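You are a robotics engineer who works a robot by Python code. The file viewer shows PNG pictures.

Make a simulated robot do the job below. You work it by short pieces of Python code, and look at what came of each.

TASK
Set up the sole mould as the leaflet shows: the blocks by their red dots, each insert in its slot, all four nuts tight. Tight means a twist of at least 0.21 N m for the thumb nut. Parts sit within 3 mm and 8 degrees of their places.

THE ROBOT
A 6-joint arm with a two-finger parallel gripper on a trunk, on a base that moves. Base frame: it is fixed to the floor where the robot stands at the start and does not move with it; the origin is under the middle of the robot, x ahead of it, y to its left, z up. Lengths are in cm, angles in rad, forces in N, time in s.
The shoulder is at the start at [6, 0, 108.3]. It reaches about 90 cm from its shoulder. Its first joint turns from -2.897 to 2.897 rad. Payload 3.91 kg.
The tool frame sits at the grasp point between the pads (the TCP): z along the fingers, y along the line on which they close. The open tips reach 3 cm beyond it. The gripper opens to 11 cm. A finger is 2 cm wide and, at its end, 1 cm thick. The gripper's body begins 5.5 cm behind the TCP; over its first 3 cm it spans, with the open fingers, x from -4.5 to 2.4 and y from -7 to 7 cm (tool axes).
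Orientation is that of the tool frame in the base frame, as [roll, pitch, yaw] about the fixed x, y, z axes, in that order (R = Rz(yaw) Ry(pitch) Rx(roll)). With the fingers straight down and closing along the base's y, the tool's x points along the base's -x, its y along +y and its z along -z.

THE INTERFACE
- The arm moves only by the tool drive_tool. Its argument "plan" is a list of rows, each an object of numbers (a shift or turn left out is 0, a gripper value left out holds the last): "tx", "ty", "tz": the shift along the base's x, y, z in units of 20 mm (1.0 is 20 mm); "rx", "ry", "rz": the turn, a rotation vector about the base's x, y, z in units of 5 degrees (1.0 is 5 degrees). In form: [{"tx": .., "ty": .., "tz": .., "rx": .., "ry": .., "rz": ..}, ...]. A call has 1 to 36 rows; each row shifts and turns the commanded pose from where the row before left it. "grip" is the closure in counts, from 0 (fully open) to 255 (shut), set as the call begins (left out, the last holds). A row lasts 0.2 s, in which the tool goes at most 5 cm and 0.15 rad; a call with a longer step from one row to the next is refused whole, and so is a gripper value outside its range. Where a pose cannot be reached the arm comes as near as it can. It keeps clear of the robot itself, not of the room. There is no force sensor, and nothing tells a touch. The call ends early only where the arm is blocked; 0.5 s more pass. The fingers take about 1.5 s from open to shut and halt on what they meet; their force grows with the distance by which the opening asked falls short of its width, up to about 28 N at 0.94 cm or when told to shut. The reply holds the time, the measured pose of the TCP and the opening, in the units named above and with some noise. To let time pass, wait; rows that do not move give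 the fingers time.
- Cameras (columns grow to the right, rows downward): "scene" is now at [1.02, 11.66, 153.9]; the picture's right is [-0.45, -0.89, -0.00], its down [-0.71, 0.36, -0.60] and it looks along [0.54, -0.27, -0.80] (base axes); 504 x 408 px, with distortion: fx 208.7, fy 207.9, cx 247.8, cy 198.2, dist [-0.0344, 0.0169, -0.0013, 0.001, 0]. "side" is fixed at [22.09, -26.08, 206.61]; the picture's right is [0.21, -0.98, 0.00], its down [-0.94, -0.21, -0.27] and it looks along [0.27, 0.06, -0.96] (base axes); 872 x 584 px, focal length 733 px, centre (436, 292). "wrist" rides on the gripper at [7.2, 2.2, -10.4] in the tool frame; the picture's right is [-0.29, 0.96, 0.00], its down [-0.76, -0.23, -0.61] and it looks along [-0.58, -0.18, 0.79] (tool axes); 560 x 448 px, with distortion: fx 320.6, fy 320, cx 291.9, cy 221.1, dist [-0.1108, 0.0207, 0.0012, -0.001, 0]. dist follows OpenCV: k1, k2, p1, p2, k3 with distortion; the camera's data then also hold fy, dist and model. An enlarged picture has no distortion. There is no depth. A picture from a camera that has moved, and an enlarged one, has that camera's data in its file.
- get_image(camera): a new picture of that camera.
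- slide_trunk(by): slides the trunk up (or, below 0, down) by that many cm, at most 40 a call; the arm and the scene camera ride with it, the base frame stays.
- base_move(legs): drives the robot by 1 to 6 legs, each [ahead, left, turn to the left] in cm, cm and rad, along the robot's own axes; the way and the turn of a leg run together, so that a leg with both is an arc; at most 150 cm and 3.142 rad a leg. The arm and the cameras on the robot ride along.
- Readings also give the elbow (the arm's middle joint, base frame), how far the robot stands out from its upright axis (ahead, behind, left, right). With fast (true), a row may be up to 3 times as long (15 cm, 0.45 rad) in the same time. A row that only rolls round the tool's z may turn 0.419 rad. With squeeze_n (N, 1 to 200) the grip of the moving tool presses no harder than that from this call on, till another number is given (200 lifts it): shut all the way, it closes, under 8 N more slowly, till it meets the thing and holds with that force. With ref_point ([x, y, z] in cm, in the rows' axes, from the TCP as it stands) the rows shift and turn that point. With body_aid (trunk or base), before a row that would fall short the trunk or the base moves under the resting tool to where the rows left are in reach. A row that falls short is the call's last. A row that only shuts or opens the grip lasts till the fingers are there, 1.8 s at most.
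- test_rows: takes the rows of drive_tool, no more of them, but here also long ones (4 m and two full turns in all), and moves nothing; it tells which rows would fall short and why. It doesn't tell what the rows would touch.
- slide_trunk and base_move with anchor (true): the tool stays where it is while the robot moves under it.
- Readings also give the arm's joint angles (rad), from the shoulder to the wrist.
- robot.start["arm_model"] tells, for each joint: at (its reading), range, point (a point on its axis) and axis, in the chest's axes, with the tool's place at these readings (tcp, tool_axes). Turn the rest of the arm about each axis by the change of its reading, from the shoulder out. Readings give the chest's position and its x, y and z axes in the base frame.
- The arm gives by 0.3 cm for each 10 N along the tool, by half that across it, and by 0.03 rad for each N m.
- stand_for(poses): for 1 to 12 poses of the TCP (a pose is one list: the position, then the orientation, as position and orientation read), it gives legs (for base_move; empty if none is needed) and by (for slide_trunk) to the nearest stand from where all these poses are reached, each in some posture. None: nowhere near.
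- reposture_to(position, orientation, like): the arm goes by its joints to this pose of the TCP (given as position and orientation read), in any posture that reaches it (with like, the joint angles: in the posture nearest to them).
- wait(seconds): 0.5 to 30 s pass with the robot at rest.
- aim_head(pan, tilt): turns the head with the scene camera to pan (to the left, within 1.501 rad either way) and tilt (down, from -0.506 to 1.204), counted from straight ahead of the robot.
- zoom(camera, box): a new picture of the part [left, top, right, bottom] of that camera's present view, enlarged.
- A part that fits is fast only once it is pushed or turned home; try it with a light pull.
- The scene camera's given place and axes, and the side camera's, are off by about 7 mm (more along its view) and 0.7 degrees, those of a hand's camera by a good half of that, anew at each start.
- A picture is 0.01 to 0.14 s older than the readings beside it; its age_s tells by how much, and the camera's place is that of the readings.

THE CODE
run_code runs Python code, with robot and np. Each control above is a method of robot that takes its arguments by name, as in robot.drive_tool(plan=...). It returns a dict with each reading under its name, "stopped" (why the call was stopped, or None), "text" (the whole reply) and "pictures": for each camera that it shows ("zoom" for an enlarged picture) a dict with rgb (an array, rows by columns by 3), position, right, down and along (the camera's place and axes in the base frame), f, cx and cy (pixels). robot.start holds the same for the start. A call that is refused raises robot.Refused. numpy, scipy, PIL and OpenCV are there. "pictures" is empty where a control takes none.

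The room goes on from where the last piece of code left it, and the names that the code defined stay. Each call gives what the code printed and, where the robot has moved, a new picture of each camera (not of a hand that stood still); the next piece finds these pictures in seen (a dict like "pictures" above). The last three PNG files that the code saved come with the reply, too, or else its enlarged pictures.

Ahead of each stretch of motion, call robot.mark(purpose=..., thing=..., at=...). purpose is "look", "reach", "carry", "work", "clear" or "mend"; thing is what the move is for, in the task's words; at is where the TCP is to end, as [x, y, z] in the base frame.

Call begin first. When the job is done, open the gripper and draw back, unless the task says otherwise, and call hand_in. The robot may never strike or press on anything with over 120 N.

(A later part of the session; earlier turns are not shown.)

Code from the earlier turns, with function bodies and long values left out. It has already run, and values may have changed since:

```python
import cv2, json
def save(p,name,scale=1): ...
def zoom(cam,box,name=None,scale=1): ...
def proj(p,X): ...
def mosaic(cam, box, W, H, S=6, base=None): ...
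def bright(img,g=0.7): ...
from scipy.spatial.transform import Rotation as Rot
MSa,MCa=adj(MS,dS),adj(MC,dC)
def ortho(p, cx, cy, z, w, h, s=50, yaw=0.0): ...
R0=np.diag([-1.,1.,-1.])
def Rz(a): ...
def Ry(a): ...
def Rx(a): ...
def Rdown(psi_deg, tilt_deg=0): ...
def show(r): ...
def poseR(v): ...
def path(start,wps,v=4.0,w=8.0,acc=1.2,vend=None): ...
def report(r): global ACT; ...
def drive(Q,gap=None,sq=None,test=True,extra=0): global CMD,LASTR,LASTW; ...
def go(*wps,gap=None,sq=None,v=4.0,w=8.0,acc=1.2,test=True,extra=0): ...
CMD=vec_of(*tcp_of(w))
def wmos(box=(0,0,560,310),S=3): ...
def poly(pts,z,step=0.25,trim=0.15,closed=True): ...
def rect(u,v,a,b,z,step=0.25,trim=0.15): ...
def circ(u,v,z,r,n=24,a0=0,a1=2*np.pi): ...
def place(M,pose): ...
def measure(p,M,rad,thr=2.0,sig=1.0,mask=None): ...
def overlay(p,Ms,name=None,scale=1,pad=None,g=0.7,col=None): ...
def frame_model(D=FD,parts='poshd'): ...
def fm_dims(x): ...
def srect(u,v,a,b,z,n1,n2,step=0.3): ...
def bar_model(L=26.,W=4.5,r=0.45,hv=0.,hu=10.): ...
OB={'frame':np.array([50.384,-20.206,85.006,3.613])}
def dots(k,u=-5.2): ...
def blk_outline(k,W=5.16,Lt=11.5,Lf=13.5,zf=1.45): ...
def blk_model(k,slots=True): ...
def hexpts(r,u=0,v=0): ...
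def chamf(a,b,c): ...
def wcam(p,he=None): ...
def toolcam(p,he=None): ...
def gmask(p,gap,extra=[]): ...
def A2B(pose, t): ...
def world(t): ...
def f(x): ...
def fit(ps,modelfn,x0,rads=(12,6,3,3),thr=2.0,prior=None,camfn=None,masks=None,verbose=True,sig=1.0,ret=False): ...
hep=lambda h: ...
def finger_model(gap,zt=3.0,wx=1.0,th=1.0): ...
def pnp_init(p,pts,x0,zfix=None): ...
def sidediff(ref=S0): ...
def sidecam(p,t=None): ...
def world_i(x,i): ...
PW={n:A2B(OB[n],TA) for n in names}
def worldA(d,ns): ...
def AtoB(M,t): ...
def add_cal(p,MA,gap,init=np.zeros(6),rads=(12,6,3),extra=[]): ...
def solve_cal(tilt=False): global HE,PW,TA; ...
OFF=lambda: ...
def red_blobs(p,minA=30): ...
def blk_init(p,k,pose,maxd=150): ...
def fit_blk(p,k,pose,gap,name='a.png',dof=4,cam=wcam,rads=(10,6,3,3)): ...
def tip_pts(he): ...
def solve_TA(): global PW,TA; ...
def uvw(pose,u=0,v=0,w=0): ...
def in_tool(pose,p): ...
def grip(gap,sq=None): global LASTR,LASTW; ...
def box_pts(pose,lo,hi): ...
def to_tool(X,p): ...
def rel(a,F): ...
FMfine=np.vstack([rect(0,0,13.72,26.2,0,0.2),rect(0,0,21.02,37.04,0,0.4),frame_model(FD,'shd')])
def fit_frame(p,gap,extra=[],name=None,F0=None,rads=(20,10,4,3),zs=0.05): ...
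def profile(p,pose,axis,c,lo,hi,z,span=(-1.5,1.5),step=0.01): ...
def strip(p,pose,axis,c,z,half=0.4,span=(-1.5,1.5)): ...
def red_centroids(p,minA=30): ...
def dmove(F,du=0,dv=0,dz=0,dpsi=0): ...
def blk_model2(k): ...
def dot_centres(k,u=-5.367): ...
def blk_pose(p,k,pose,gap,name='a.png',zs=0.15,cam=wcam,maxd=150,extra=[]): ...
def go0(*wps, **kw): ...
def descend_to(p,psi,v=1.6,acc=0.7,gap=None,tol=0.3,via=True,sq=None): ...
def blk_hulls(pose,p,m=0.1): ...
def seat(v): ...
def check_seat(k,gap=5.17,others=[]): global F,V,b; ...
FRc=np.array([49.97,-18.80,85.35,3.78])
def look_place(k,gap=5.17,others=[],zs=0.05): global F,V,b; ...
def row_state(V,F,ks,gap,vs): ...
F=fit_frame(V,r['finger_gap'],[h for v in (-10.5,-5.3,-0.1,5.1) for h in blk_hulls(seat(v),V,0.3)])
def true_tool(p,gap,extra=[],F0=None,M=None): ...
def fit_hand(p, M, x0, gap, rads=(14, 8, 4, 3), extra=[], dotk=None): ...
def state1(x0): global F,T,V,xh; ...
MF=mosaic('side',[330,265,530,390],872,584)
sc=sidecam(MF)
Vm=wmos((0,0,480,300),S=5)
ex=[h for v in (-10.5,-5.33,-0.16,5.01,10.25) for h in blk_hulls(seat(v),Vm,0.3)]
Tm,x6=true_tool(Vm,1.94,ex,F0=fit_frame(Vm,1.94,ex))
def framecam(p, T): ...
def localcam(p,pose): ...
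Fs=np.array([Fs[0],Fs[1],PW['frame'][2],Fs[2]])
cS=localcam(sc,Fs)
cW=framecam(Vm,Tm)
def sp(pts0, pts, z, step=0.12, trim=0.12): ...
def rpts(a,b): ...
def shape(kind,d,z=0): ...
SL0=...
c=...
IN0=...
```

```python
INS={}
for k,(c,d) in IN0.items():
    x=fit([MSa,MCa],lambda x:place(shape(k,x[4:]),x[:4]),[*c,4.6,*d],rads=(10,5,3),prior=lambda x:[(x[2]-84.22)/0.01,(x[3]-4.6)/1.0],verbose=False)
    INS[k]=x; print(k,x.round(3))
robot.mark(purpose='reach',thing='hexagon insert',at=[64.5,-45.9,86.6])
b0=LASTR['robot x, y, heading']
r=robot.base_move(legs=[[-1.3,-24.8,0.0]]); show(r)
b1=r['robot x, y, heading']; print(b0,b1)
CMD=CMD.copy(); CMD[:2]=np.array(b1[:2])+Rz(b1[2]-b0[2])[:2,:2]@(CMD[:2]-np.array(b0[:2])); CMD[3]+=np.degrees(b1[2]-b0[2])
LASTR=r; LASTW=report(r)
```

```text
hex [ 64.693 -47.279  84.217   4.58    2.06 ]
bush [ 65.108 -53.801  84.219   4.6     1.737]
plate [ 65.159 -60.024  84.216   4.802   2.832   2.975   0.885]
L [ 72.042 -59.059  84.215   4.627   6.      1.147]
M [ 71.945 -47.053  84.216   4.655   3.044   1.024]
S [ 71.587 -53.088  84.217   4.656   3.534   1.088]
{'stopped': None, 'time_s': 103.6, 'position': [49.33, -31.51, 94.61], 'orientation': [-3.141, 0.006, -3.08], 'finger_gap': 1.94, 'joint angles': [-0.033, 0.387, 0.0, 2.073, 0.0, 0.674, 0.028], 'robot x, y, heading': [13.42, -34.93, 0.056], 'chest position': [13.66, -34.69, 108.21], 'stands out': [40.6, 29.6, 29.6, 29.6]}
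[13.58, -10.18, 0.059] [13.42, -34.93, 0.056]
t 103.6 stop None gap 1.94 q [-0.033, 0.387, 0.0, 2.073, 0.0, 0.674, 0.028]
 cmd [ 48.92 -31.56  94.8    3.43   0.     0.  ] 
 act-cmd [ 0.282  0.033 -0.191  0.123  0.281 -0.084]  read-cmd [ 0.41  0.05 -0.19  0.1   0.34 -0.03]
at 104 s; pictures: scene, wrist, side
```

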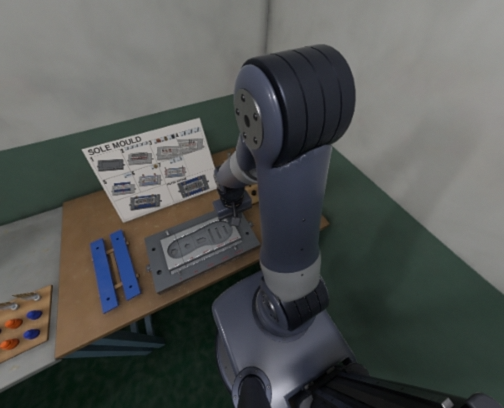

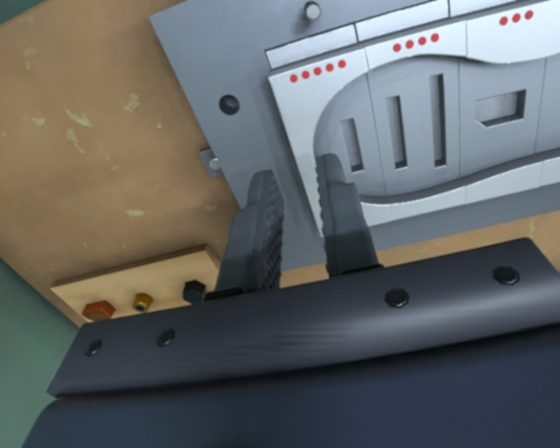

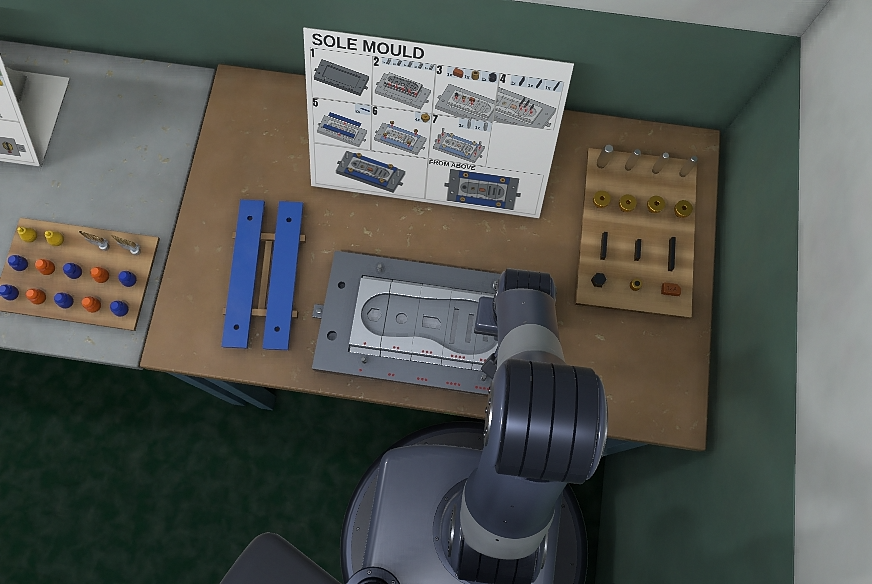

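```python
ALLB=lambda p,m=0.3:[h for v in (-10.5,-5.33,-0.16,5.01,10.25) for h in blk_hulls(seat(v),p,m)]
Vm2=wmos((100,0,560,300),S=4.5)
F=fit_frame(Vm2,1.94,ALLB(Vm2),rads=(30,15,6,3)); T2,x6=true_tool(Vm2,1.94,ALLB(Vm2)); print('tool in frame',T2.round(3),'cmd',rel(CMD,FRc).round(3))
CMD[:2]=uvw(FRc,T2[0]-0.03,T2[1]-0.04)[:2]; CMD[3]=FRc[3]+T2[3]-0.05; print(CMD.round(3))
cW2=framecam(Vm2,T2)
for k,(c,d) in SL0.items():
    if k in('hex','bush'): continue
    print(k); fit(cW2,lambda x:place(shape(k,x[3:]),[x[0],x[1],0.98,x[2]]),[*c,0,*d],rads=(8,4,3),masks=[gmask(Vm2,1.94)],prior=lambda x:[x[2]/1.0])
px={'hex':(248,727),'bush':(704,728),'plate':(1136,734),'M':(281,274),'S':(702,274),'L':(1124,274)}
def A2C(pA): # A-frame pose -> command coordinates
    r_=rel(pA,OB['frame']); return np.array([*uvw(FRc,*r_[:3]),FRc[3]+r_[3]])
TRAY={k:A2C([*uvw([68.5,-53.5,84.22,4.6],(490-y)/70,(700-x)/70),4.62]) for k,(x,y) in px.items()}
for k in TRAY: print(k,TRAY[k].round(2))
h=TRAY['hex']
r=go((55,-38,94,-35),(h[0]-0.3,h[1]+0.3,91.0,h[3]-88),(h[0],h[1],89.3,h[3]-90),gap=3.3,w=8.3)
V=wmos((200,60,440,270),S=5); save(bright(V['rgb']),'a.png',0.9)
```

```text
fit [ 50.051 -18.807  85.249   3.772] n [77] med 0.31
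tool in frame [ -1.709 -12.608   9.355  -0.226   0.452  -0.242] cmd [ -1.887 -12.659   9.45   -0.352]
[ 49.069 -31.535  94.8     3.504   0.      0.   ]
plate
  fit [-0.004 -0.211 -0.042  1.893  3.086  0.716] n [66] med 0.1
L
  fit [-0.038 -4.075  0.113  6.081  0.823] n [104] med 0.22
M
  fit [-0.032 -6.661  0.141  4.88   0.816] n [83] med 0.22
S
  fit [ -2.195  -9.567   0.012  -0.568 206.174] n [4] med 0.01
hex [ 64.27 -45.89  84.56   4.79]
bush [ 64.8  -52.38  84.56   4.79]
plate [ 65.23 -58.54  84.56   4.79]
M [ 70.76 -45.82  84.56   4.79]
S [ 71.26 -51.81  84.56   4.79]
L [ 71.76 -57.82  84.56   4.79]
t 107.1 stop None gap 3.24 q [0.305, 0.82, 0.0, 1.529, -0.01, 0.789, 1.246]
 cmd [ 64.27 -45.89  89.3  -85.21   0.     0.  ] 
 act-cmd [ 0.089  0.081 -0.242  0.033  0.385  0.024]  read-cmd [ 0.24 -0.14 -0.18  0.04  0.46  0.03]
at 107 s; pictures: scene, wrist, side, a.png
```

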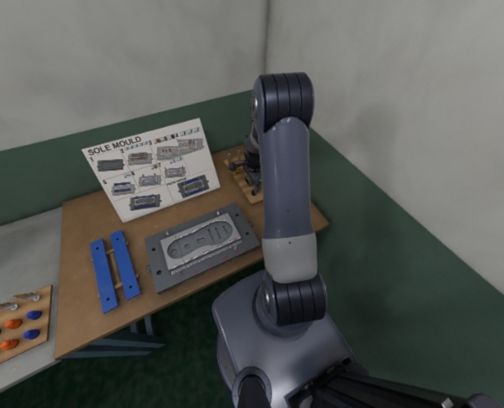

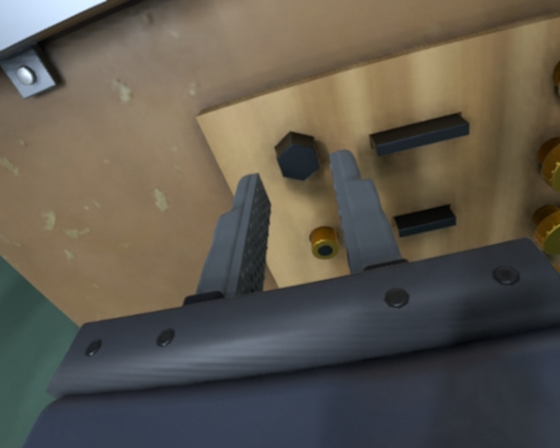

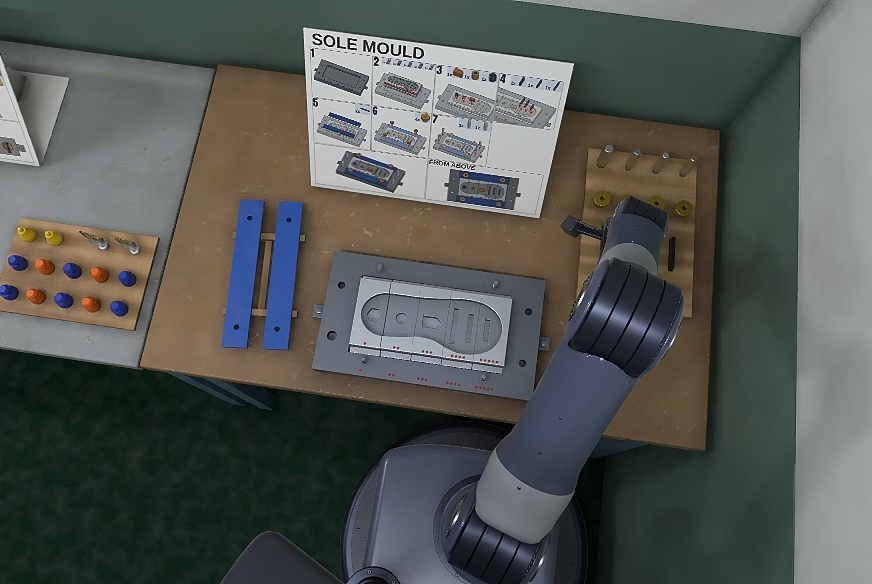

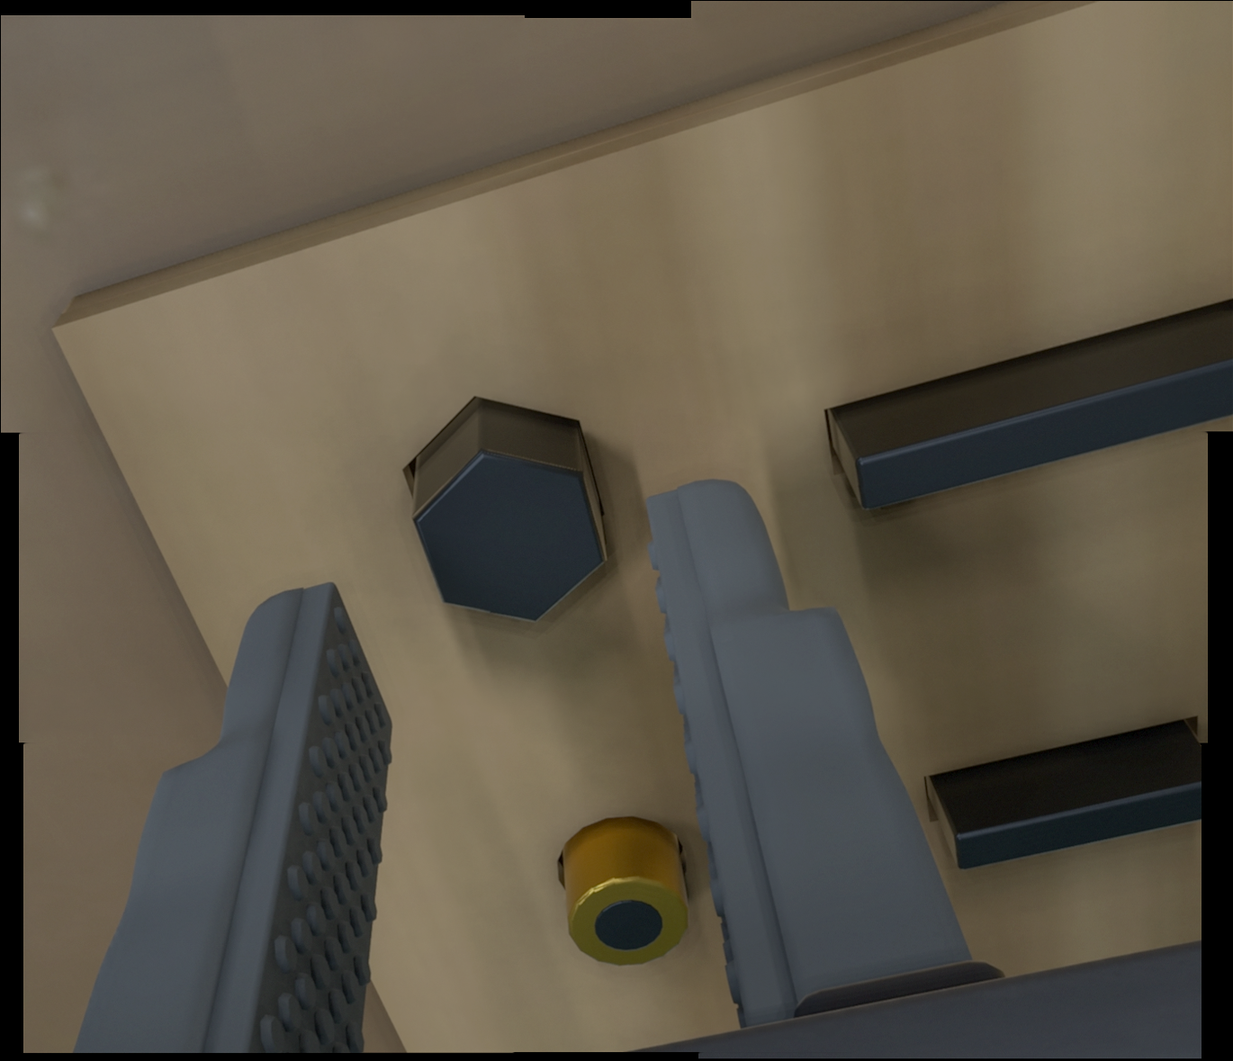

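```python
DIM={'hex':[2.04],'bush':[1.76],'plate':[1.76,2.96,0.68],'L':[5.96,0.66],'M':[4.76,0.66],'S':[3.56,0.66]}
TO=np.array([68.5,-53.5,84.22,4.62])  # tray axes in the A-frame, z at the insert tops
TL={k:np.array([(490-y)/70,(700-x)/70]) for k,(x,y) in px.items()}
cT=localcam(MSa,TO); cT.pop('_f',None)
for k in TL:
    x=fit(cT,lambda x:place(shape(k,DIM[k]),[x[0],x[1],0,x[2]]),[*TL[k],0],rads=(4,3,2),prior=lambda x:[x[2]/0.5],verbose=False); print(k,TL[k].round(3),x.round(3)); TL[k]=x
ZTR=-1.25
xt=fit(cT,lambda x:place(srect(0,0,x[3],x[4],0,30,20,0.5),[x[0],x[1],ZTR,x[2]]),[6.85,0.0,0,30,20],rads=(14,8,4,3))
def tray_model(ks,ztr=None):
    return np.vstack([place(srect(0,0,xt[3],xt[4],0,30,20,0.3),[xt[0],xt[1],ZTR if ztr is None else ztr,xt[2]])]+[place(shape(k,DIM[k]),[*TL[k][:2],0,TL[k][2]]) for k in ks])
V=wmos((180,20,480,270),S=5); pc=wcam(V)
TW=fit(pc,lambda x:place(tray_model(['hex','bush','M','S'],x[4]),x[:4]),[*A2C(TO),ZTR],rads=(25,12,6,3),masks=[gmask(V,3.24)])
overlay(pc,[place(tray_model(['hex','bush','M','S'],TW[4]),TW[:4])],'a.png',0.85)
print('hex in tool',in_tool([*uvw(TW,*TL['hex'][:2]),TW[3]+TL['hex'][2]-90],V))
```

```text
hex [-3.386  6.457] [-3.368  6.459 -0.067]
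bush [-3.4   -0.057] [-3.411 -0.03  -0.   ]
plate [-3.486 -6.229] [-3.468 -6.226 -0.027]
M [3.086 5.986] [ 3.104  5.974 -0.007]
S [ 3.086 -0.029] [ 3.104 -0.046  0.039]
L [ 3.086 -6.057] [ 3.107 -6.067  0.008]
  fit [ 7.099 -0.053 -0.016 30.052 20.06 ] n [196] med 0.08
  fit [ 68.243 -51.922  84.351   4.691  -1.26 ] n [245] med 0.34
hex in tool (array([ 0.078, -0.001,  4.706]), np.float64(-0.196))
at 107 s; pictures: a.png
```

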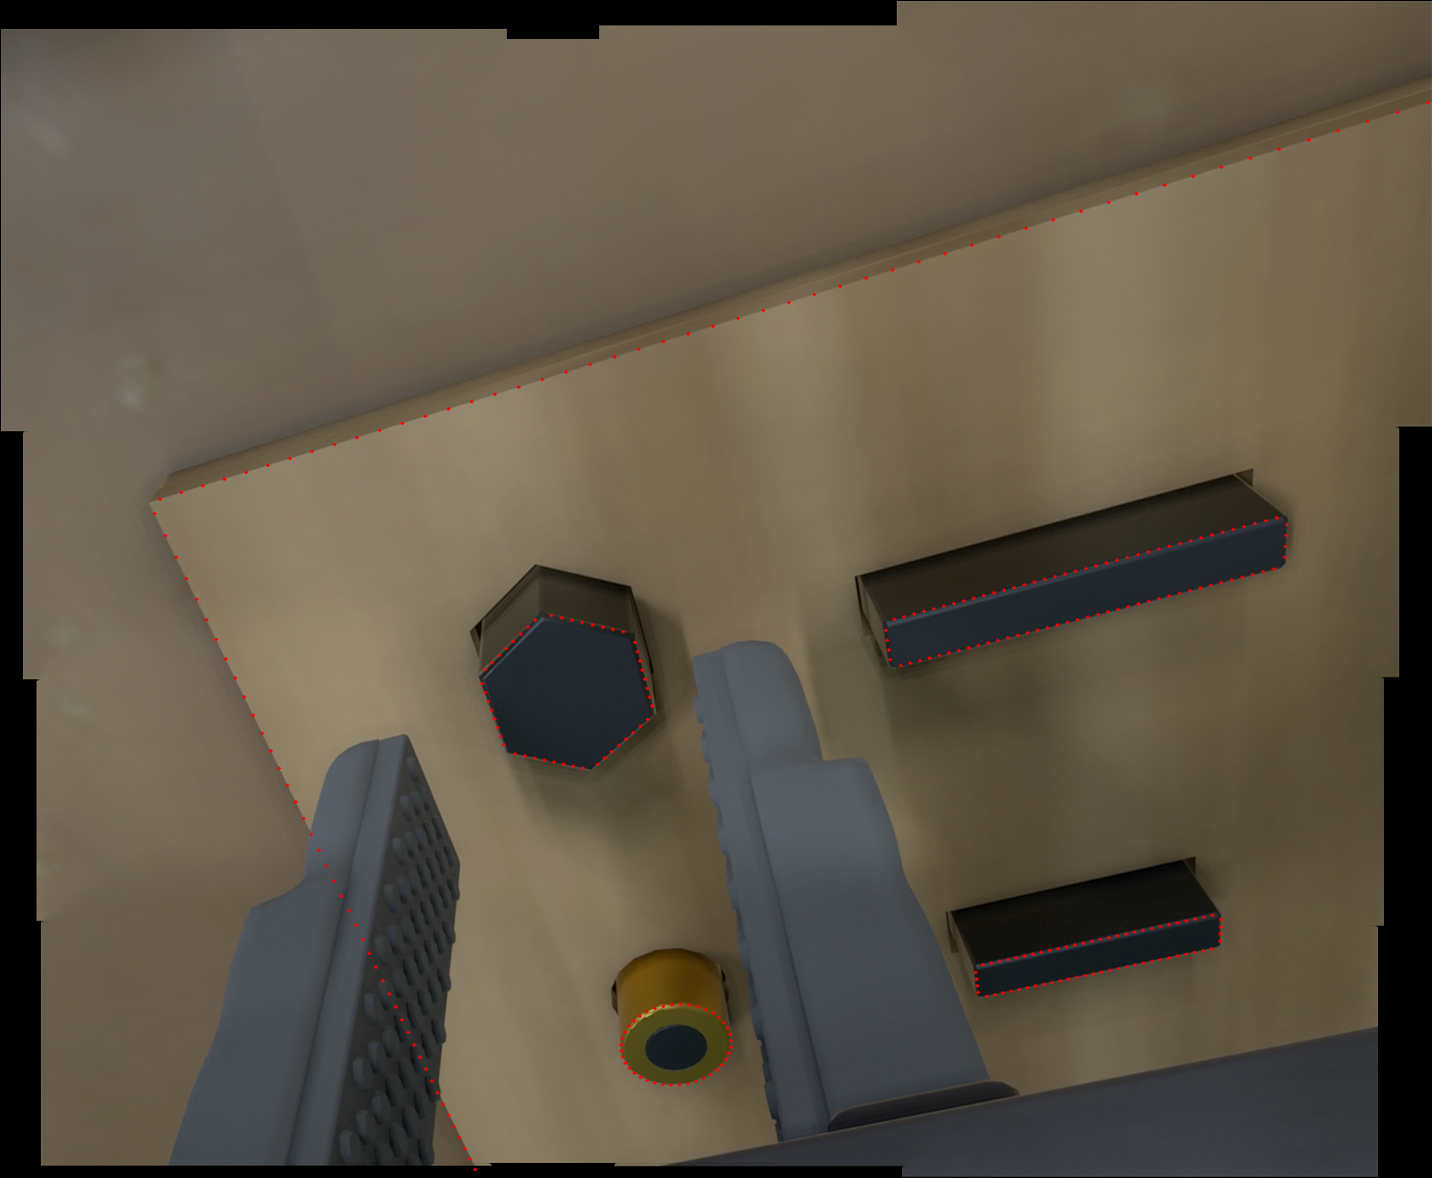

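```python
def tray_fit(V,gap,ks,T0,rads=(25,12,6,3),extra=[]):
    return fit(wcam(V),lambda x:place(tray_model(ks,-1.26),x),T0[:4],rads=rads,masks=[gmask(V,gap,extra)])
hp=np.array([*uvw(TW,*TL['hex'][:2]),TW[3]+TL['hex'][2]])
descend_to(uvw(hp,0,-0.15,2.2),hp[3]-90,v=0.9,acc=0.45)
V=wmos((180,20,480,270),S=5); TW=tray_fit(V,3.24,['hex','bush','M','S'],TW)
print('hex in tool',in_tool([*uvw(TW,*TL['hex'][:2]),TW[3]+TL['hex'][2]-90],V))
r=grip(0)
Vg=wmos((180,20,480,270),S=5); TW=tray_fit(Vg,r['finger_gap'],['bush','M','S'],TW)
print('hex in tool by tray',in_tool([*uvw(TW,*TL['hex'][:2]),TW[3]+TL['hex'][2]-90],Vg))
zg=zoom('wrist',[245,125,338,200],'a.png',2)
```

```text
t 108.4 stop None gap 3.24 q [0.311, 0.876, 0.0, 1.525, -0.012, 0.738, 1.241]
 cmd [ 64.28 -45.99  86.79 -85.41   0.     0.  ] 
 act-cmd [ 0.248 -0.028 -0.238  0.258  0.44  -0.014]  read-cmd [ 0.37 -0.14 -0.23  0.23  0.46 -0.03]
  fit [ 68.371 -51.889  84.438   4.709] n [179] med 0.3
hex in tool (array([ 0.309, -0.02 ,  2.115]), np.float64(-0.207))
t 109.2 stop None gap 1.96 q [0.309, 0.874, 0.0, 1.525, -0.012, 0.74, 1.243]
 cmd [ 64.28 -45.99  86.79 -85.41   0.     0.  ] 
 act-cmd [ 0.227  0.019 -0.183  0.263  0.453 -0.077]  read-cmd [ 0.35 -0.1  -0.18  0.23  0.46 -0.03]
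  fit [ 68.353 -51.855  84.427   4.738] n [137] med 0.19
hex in tool by tray (array([ 0.296, -0.02 ,  2.181]), np.float64(-0.183))
at 109 s; pictures: scene, wrist, side, a.png
```

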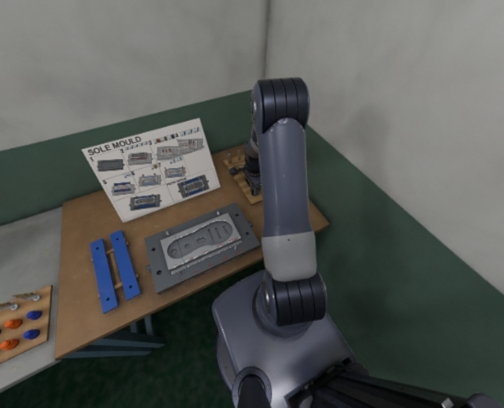

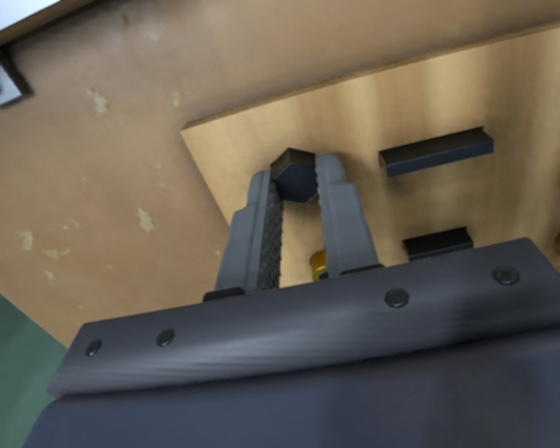

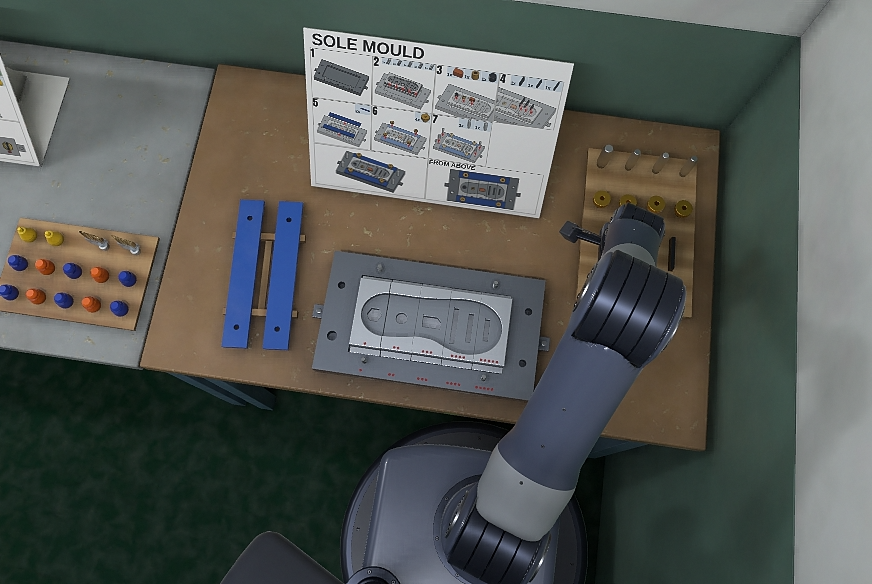

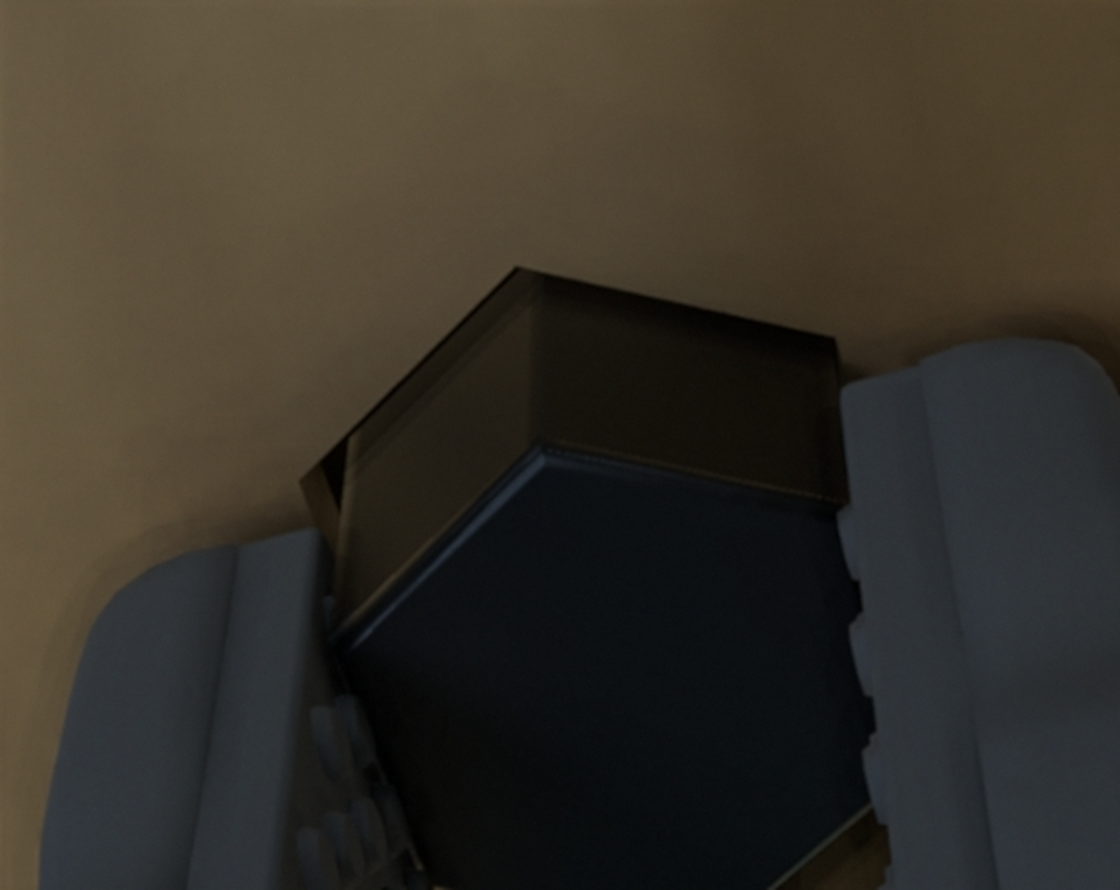

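```python
SLOTP={'hex':np.array([-0.10,9.65]),'bush':np.array([-0.03,5.0]),'plate':np.array([0.0,-0.16]),'L':np.array([-0.03,-4.02]),'M':np.array([-0.025,-6.61]),'S':np.array([0.01,-9.49])}
ih=np.array([0.30,-0.02,2.17])
def tcp_for(k,ih,psi_rel,zb,H=2.05):
    # TCP (frame axes) that puts the insert's foot zb above the cavity floor
    d=Rdown(psi_rel)@(ih+[0,0,H]); return np.array([*SLOTP[k],1.0+zb])-d
t=tcp_for('hex',ih,-90,0.45); p=uvw(FRc,*t); print(t,p)
robot.mark(purpose='carry',thing='hexagon insert',at=[round(p[0],1),round(p[1],1),89.5])
psi=FRc[3]-90
Q=path(CMD,[(CMD[0],CMD[1],89.0),(62.5,-42,93.0,psi),(51,-14,93.6),(p[0],p[1]-0.2,92.6),(p[0],p[1],p[2])],v=4,acc=1.1); print(len(Q))
r=drive(Q)
V=wmos((0,0,560,290),S=4); save(bright(V['rgb']),'a.png',0.65)
Z=mosaic('wrist',[245,95,345,215],560,448,6); save(bright(Z['rgb'],0.55),'b.png',1.5)
```

```text
[-0.08  9.35  5.67] [49.2737697  -9.47561459 91.02      ]
16
t 112.8 stop None gap 1.96 q [-0.635, 0.654, 0.0, 1.791, -0.009, 0.703, 2.201]
 cmd [ 49.27  -9.48  91.02 -86.22   0.     0.  ] 
 act-cmd [ 0.135  0.102 -0.123  0.169  0.49  -0.148]  read-cmd [ 0.32 -0.01 -0.27  0.24  0.46 -0.03]
at 113 s; pictures: scene, wrist, side, a.png, b.png
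```

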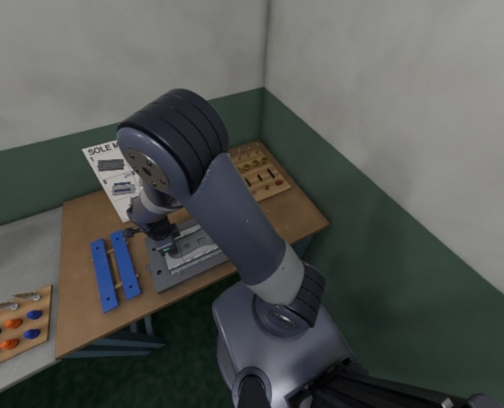

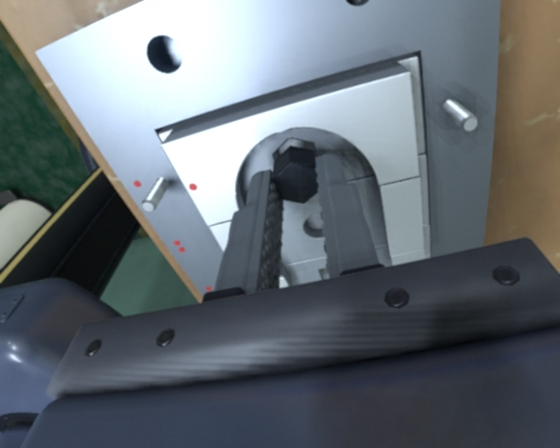

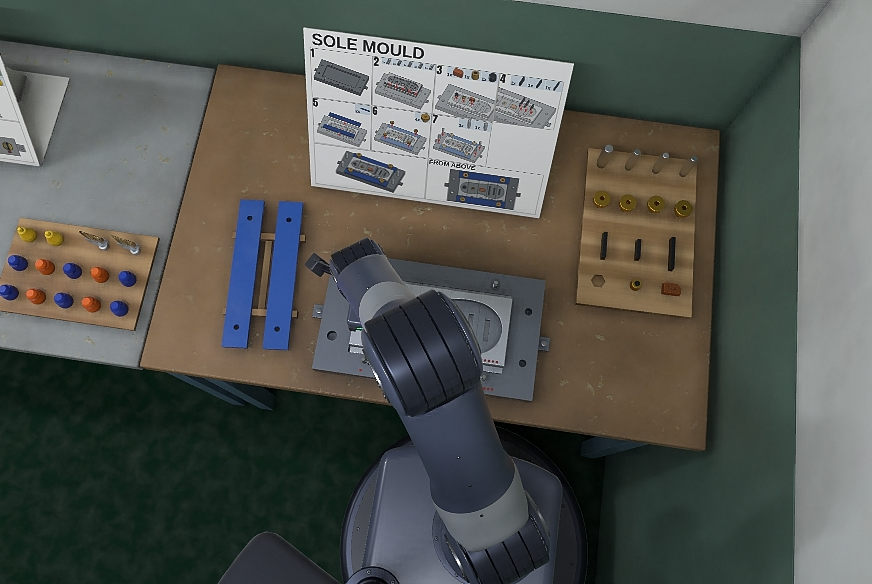

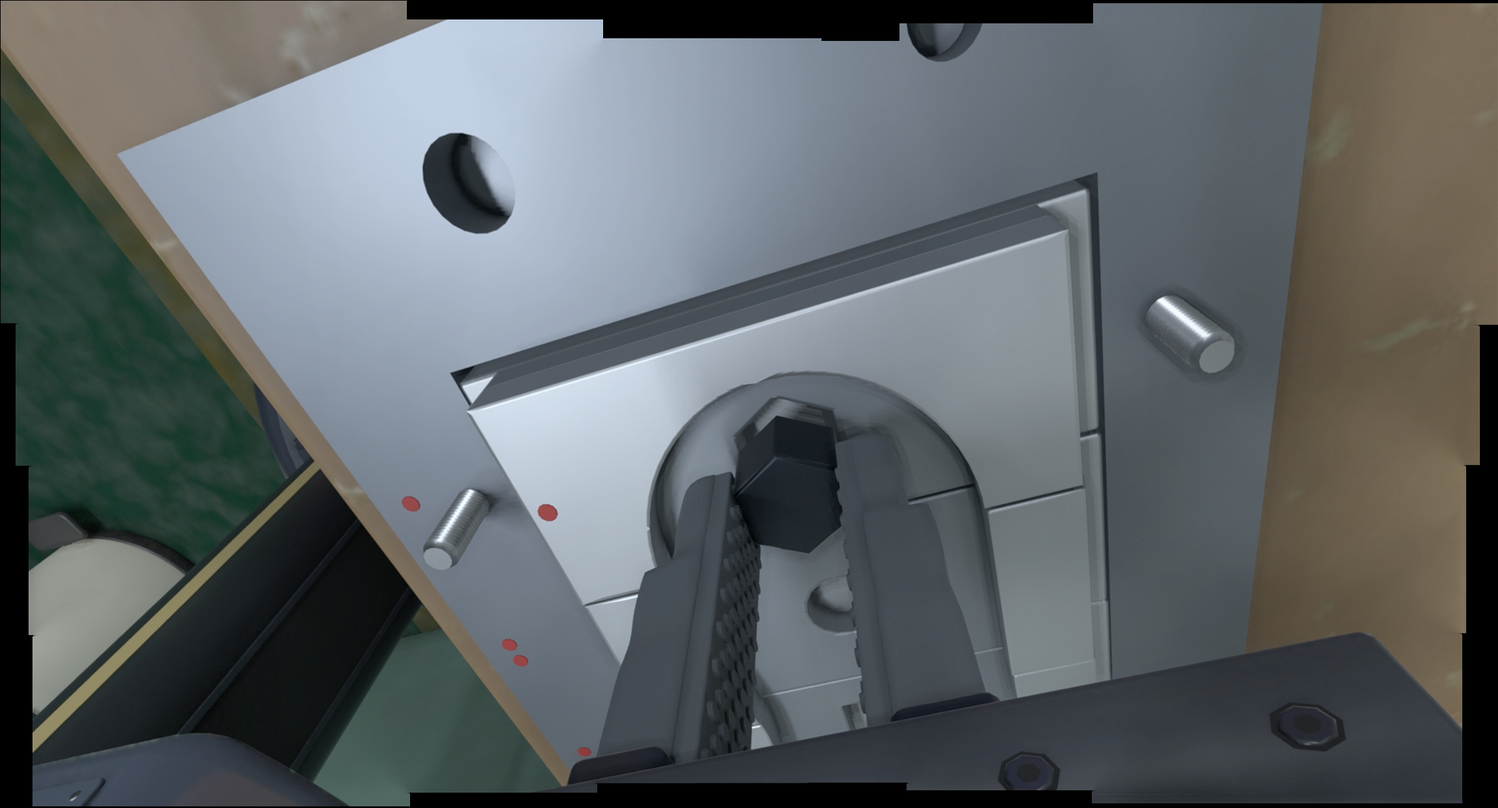

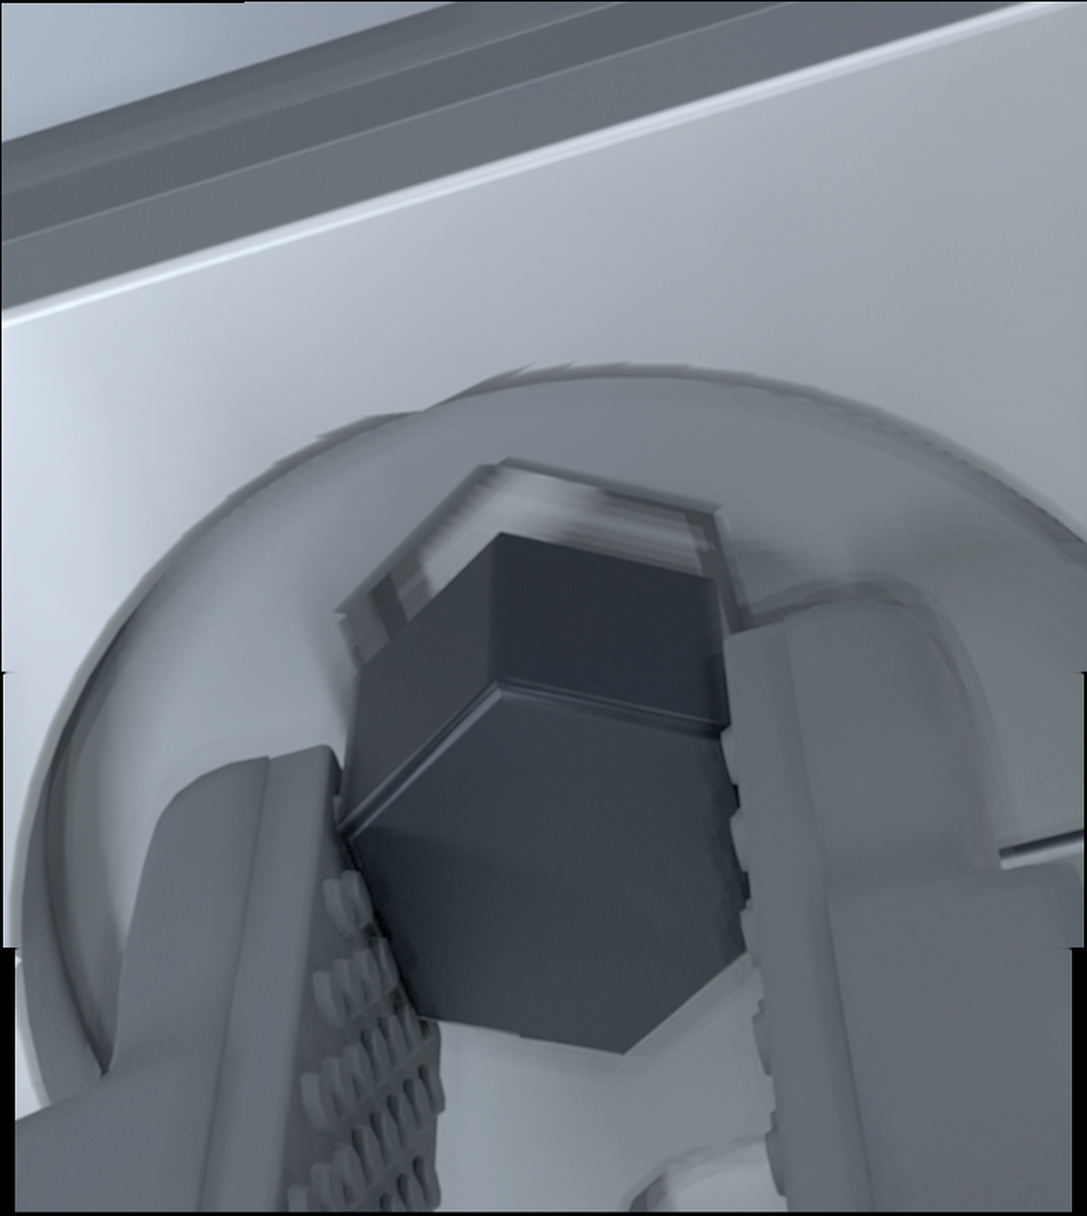

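```python
def upcam(p):
    tc=toolcam(p); q=dict(tc); q['position']=R0@tc['position']
    for k in('right','down','along'): q[k]=R0@tc[k]
    q.pop('_f',None); return q
def fmask(p,gap):
    # tight mask: only what the fingers really hide
    tc=toolcam(p); H,W=p['rgb'].shape[:2]; m=np.ones((H,W),np.uint8)
    def hull(P): cv2.fillConvexPoly(m,cv2.convexHull(np.clip(proj(tc,np.array(P,float)),-2e4,2e4).astype(np.int32)),0)
    hull([(x,gap/2+y,z) for x in(-1.1,1.1) for y,z in((-0.1,3.1),(1.25,3.1),(2.0,0.5),(2.7,-5.5),(-0.1,-5.5))])
    hull([(x,-gap/2-y,z) for x in(1.0,1.1) for y,z in((0.0,3.1),(1.25,3.1),(2.0,0.5),(2.7,-5.5),(0.0,-5.5))])
    hull([(x,y,z) for x in(-4.5,2.6) for y in(-7.2,7.2) for z in(-5.3,-8)])
    def f(uv):
        u=np.clip(uv[:,0].round().astype(int),0,W-1); v=np.clip(uv[:,1].round().astype(int),0,H-1); return m[v,u]>0
    f.m=m; return f
def facing(M,c,campos):
    n=np.stack([-M[:,4],M[:,3]],1); n*=np.sign(((M[:,:2]-c[:2])*n).sum(1))[:,None]
    d=campos[:2]-M[:,:2]; return (n*d).sum(1)/np.linalg.norm(d,axis=1)
def hand_fit(Z,k,ih,yaw,gap,H=2.05,zs=0.03,fitH=True,name='a.png',rads=(14,8,4),tilt=(0,0)):
    q=upcam(Z); c=R0@ih; top=shape(k,DIM[k]); near=facing(place(top,[*c,yaw]),c,q['position'])>0.25
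    def mf(x):
        b=top[near].copy(); b[:,2]=-x[4]; t=top.copy(); t[:,2]=-0.02
        return place(np.vstack([t,b]),[*x[:4],x[5],x[6]])
    x=fit(q,mf,[*c,yaw,H,*tilt],rads=rads,masks=[fmask(Z,gap)],thr=0.8,sig=1.5,prior=lambda x:[(x[2]-c[2])/zs*3,(x[3]-yaw)/0.2,(x[4]-H)/(0.1 if fitH else 0.003),(x[5]-tilt[0])/0.15,(x[6]-tilt[1])/0.1])
    if name: overlay(q,[mf(x)],name,1.5,pad=120,g=0.5)
    return x
xh=hand_fit(Z,'hex',ih,90,1.96)
F=fit_frame(V,1.96,ALLB(V),rads=(30,15,6,3)); T,x6=true_tool(V,1.96,ALLB(V)); print('tool in frame',T.round(3),'cmd',rel(CMD,FRc).round(3))
def foot(T,xh):
    Rt_=poseR(T)@R0; Rp=Rt_@Rz(np.radians(xh[3]))@Ry(np.radians(xh[5]))@Rx(np.radians(xh[6]))
    return T[:3]+Rt_@xh[:3]+Rp@[0,0,-xh[4]], Rot.from_matrix(Rp).as_euler('ZYX',degrees=True)
B,e=foot(T,xh); print('foot',B.round(3),e.round(2),'slot',SLOTP['hex'])
SD={'hex':[2.16],'bush':[1.88],'plate':[1.88,3.08,0.7],'L':[6.08,0.78],'M':[4.88,0.78],'S':[3.68,0.78]}
fc=framecam(Z,T); overlay(fc,[place(shape('hex',SD['hex']),[*SLOTP['hex'],1.0,0]),place(shape('hex',DIM['hex']),[B[0],B[1],1.0,e[0]])],'b.png',2,pad=80,g=0.6)
```

```text
fit [-0.301 -0.011 -2.174 90.009  1.75   0.015  0.018] n [42] med 0.4
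  fit [ 50.057 -18.704  85.408   3.704] n [185] med 0.48
tool in frame [ -0.019   9.362   5.488 -89.772   0.603  -0.296] cmd [ -0.08   9.35   5.67 -90.  ]
foot [-0.052  9.622  1.561] [ 0.23  0.31 -0.58] slot [-0.1   9.65]
at 113 s; pictures: a.png, b.png
```

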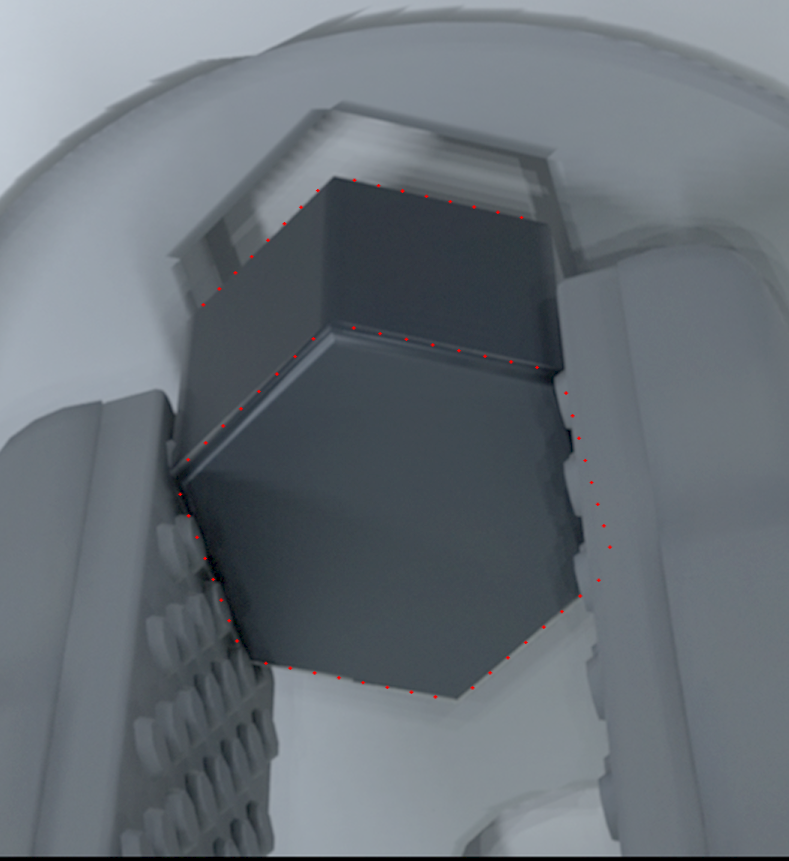

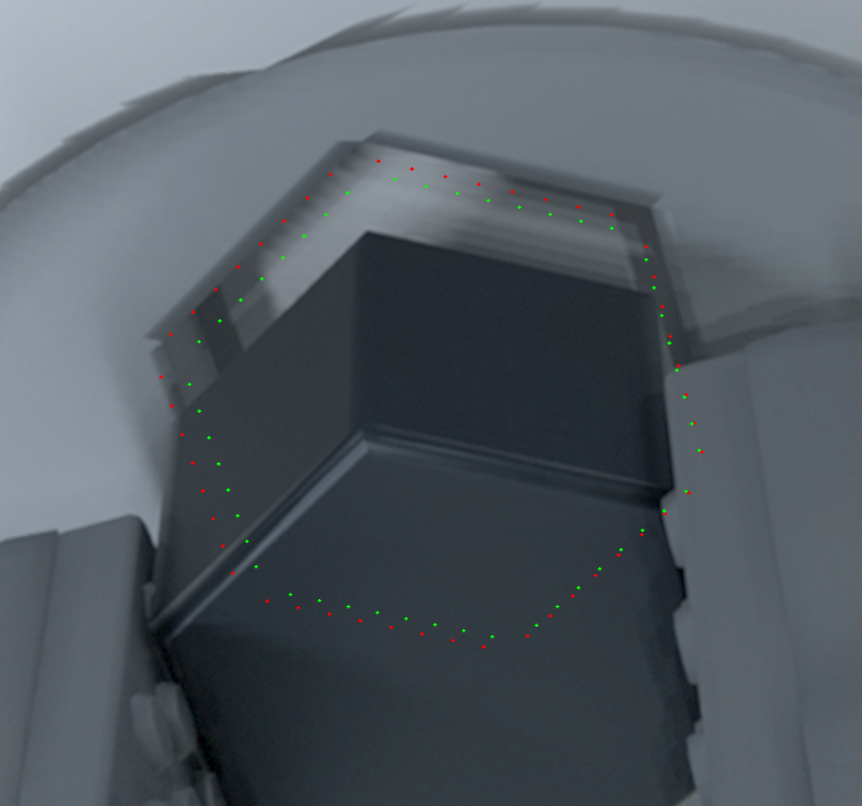

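```python
def ins_state(k,gap,box=(245,95,345,215),show=True,H=None):
    global V,Z,F,T,xh,B
    V=wmos((0,0,560,290),S=3.2); Z=mosaic('wrist',list(box),560,448,6)
    F=fit_frame(V,gap,ALLB(V),rads=(24,12,6,3)); T,x6=true_tool(V,gap,ALLB(V))
    print('tool in frame',T.round(3),'true-cmd',(T[:4]-rel(CMD,FRc)).round(3))
    B,e=foot(T,xh); print('foot',B.round(3),e.round(2),'slot-foot',(SLOTP[k]-B[:2]).round(3))
    fc=framecam(Z,T); q=upcam(Z)
    a=overlay(fc,[place(shape(k,SD[k]),[*SLOTP[k],0.97,0]),place(shape(k,DIM[k]),[B[0],B[1],1.0,e[0]]),place(shape(k,DIM[k]),[*(T[:3]+poseR(T)@R0@xh[:3]),e[0]])],'b.png',2,pad=70,g=0.6)
r=go(dmove(F,-0.04,0.04,-0.25,-0.1),dmove(F,-0.04,0.04,-0.8,-0.1),v=0.3,acc=0.25)
ins_state('hex',1.96)
```

```text
t 113.8 stop None gap 1.96 q [-0.639, 0.672, 0.0, 1.792, -0.01, 0.682, 2.204]
 cmd [ 49.23  -9.44  90.22 -86.32   0.     0.  ] 
 act-cmd [ 0.221  0.18  -0.174  0.368  0.339 -0.078]  read-cmd [ 0.2  -0.02 -0.18  0.34  0.46 -0.03]
  fit [ 50.176 -18.678  85.23    3.762] n [184] med 0.5
tool in frame [ -0.079   9.466   4.819 -89.754   0.606  -0.248] true-cmd [ 0.041  0.076 -0.051  0.346]
foot [-0.109  9.726  0.892] [ 0.25  0.26 -0.59] slot-foot [ 0.009 -0.076]
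at 114 s; pictures: scene, wrist, side, b.png
```

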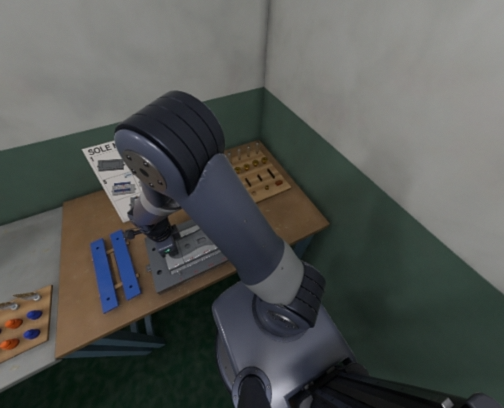

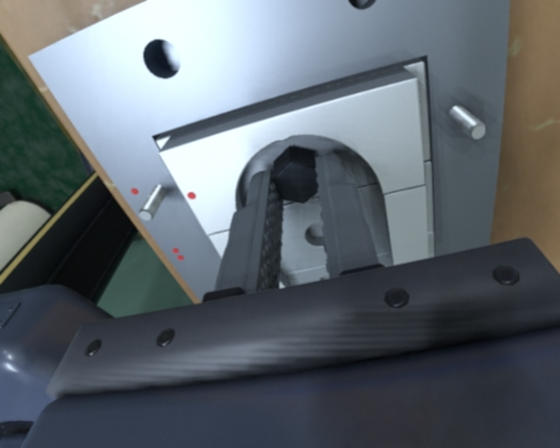

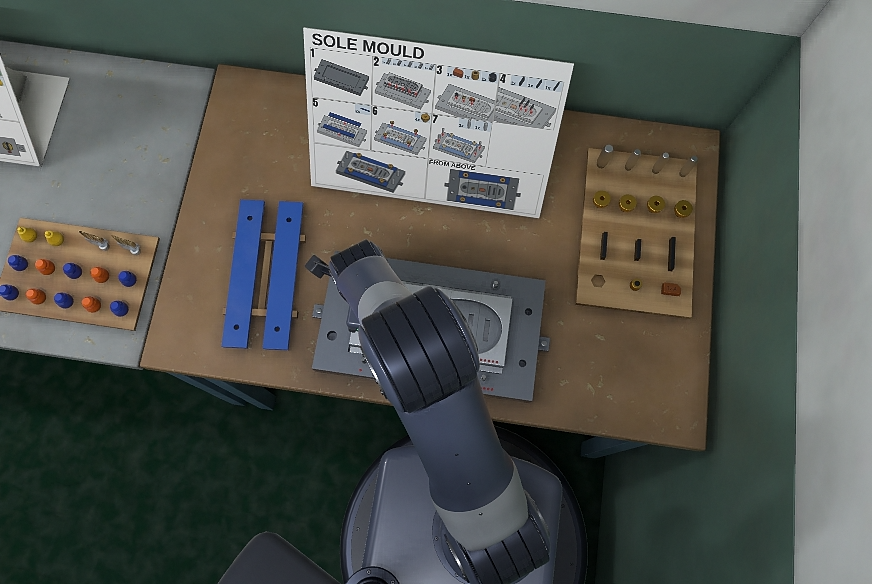

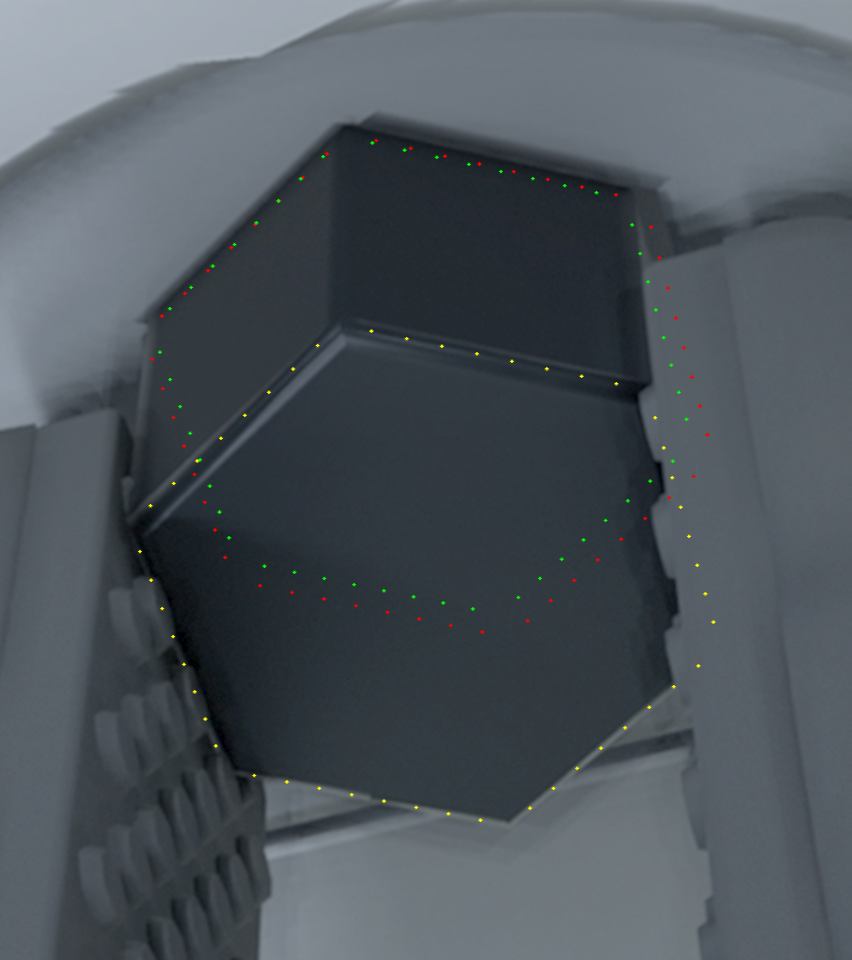

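```python
r=go(dmove(F,0,-0.05,-0.1),dmove(F,0,-0.05,-0.8),v=0.25,acc=0.2)
ins_state('hex',1.96)
```

```text
t 115.1 stop None gap 1.96 q [-0.637, 0.693, 0.0, 1.794, -0.01, 0.66, 2.203]
 cmd [ 49.23  -9.49  89.42 -86.32   0.     0.  ] 
 act-cmd [ 0.165  0.111 -0.147  0.31   0.571 -0.016]  read-cmd [ 0.34 -0.05 -0.23  0.34  0.46 -0.03]
  fit [ 50.14  -18.753  85.276   3.745] n [182] med 0.49
tool in frame [ -0.08    9.404   3.993 -89.765   0.626  -0.278] true-cmd [ 0.04   0.064 -0.077  0.335]
foot [-0.111  9.663  0.066] [ 0.24  0.29 -0.61] slot-foot [ 0.011 -0.013]
at 115 s; pictures: scene, wrist, side, b.png
```

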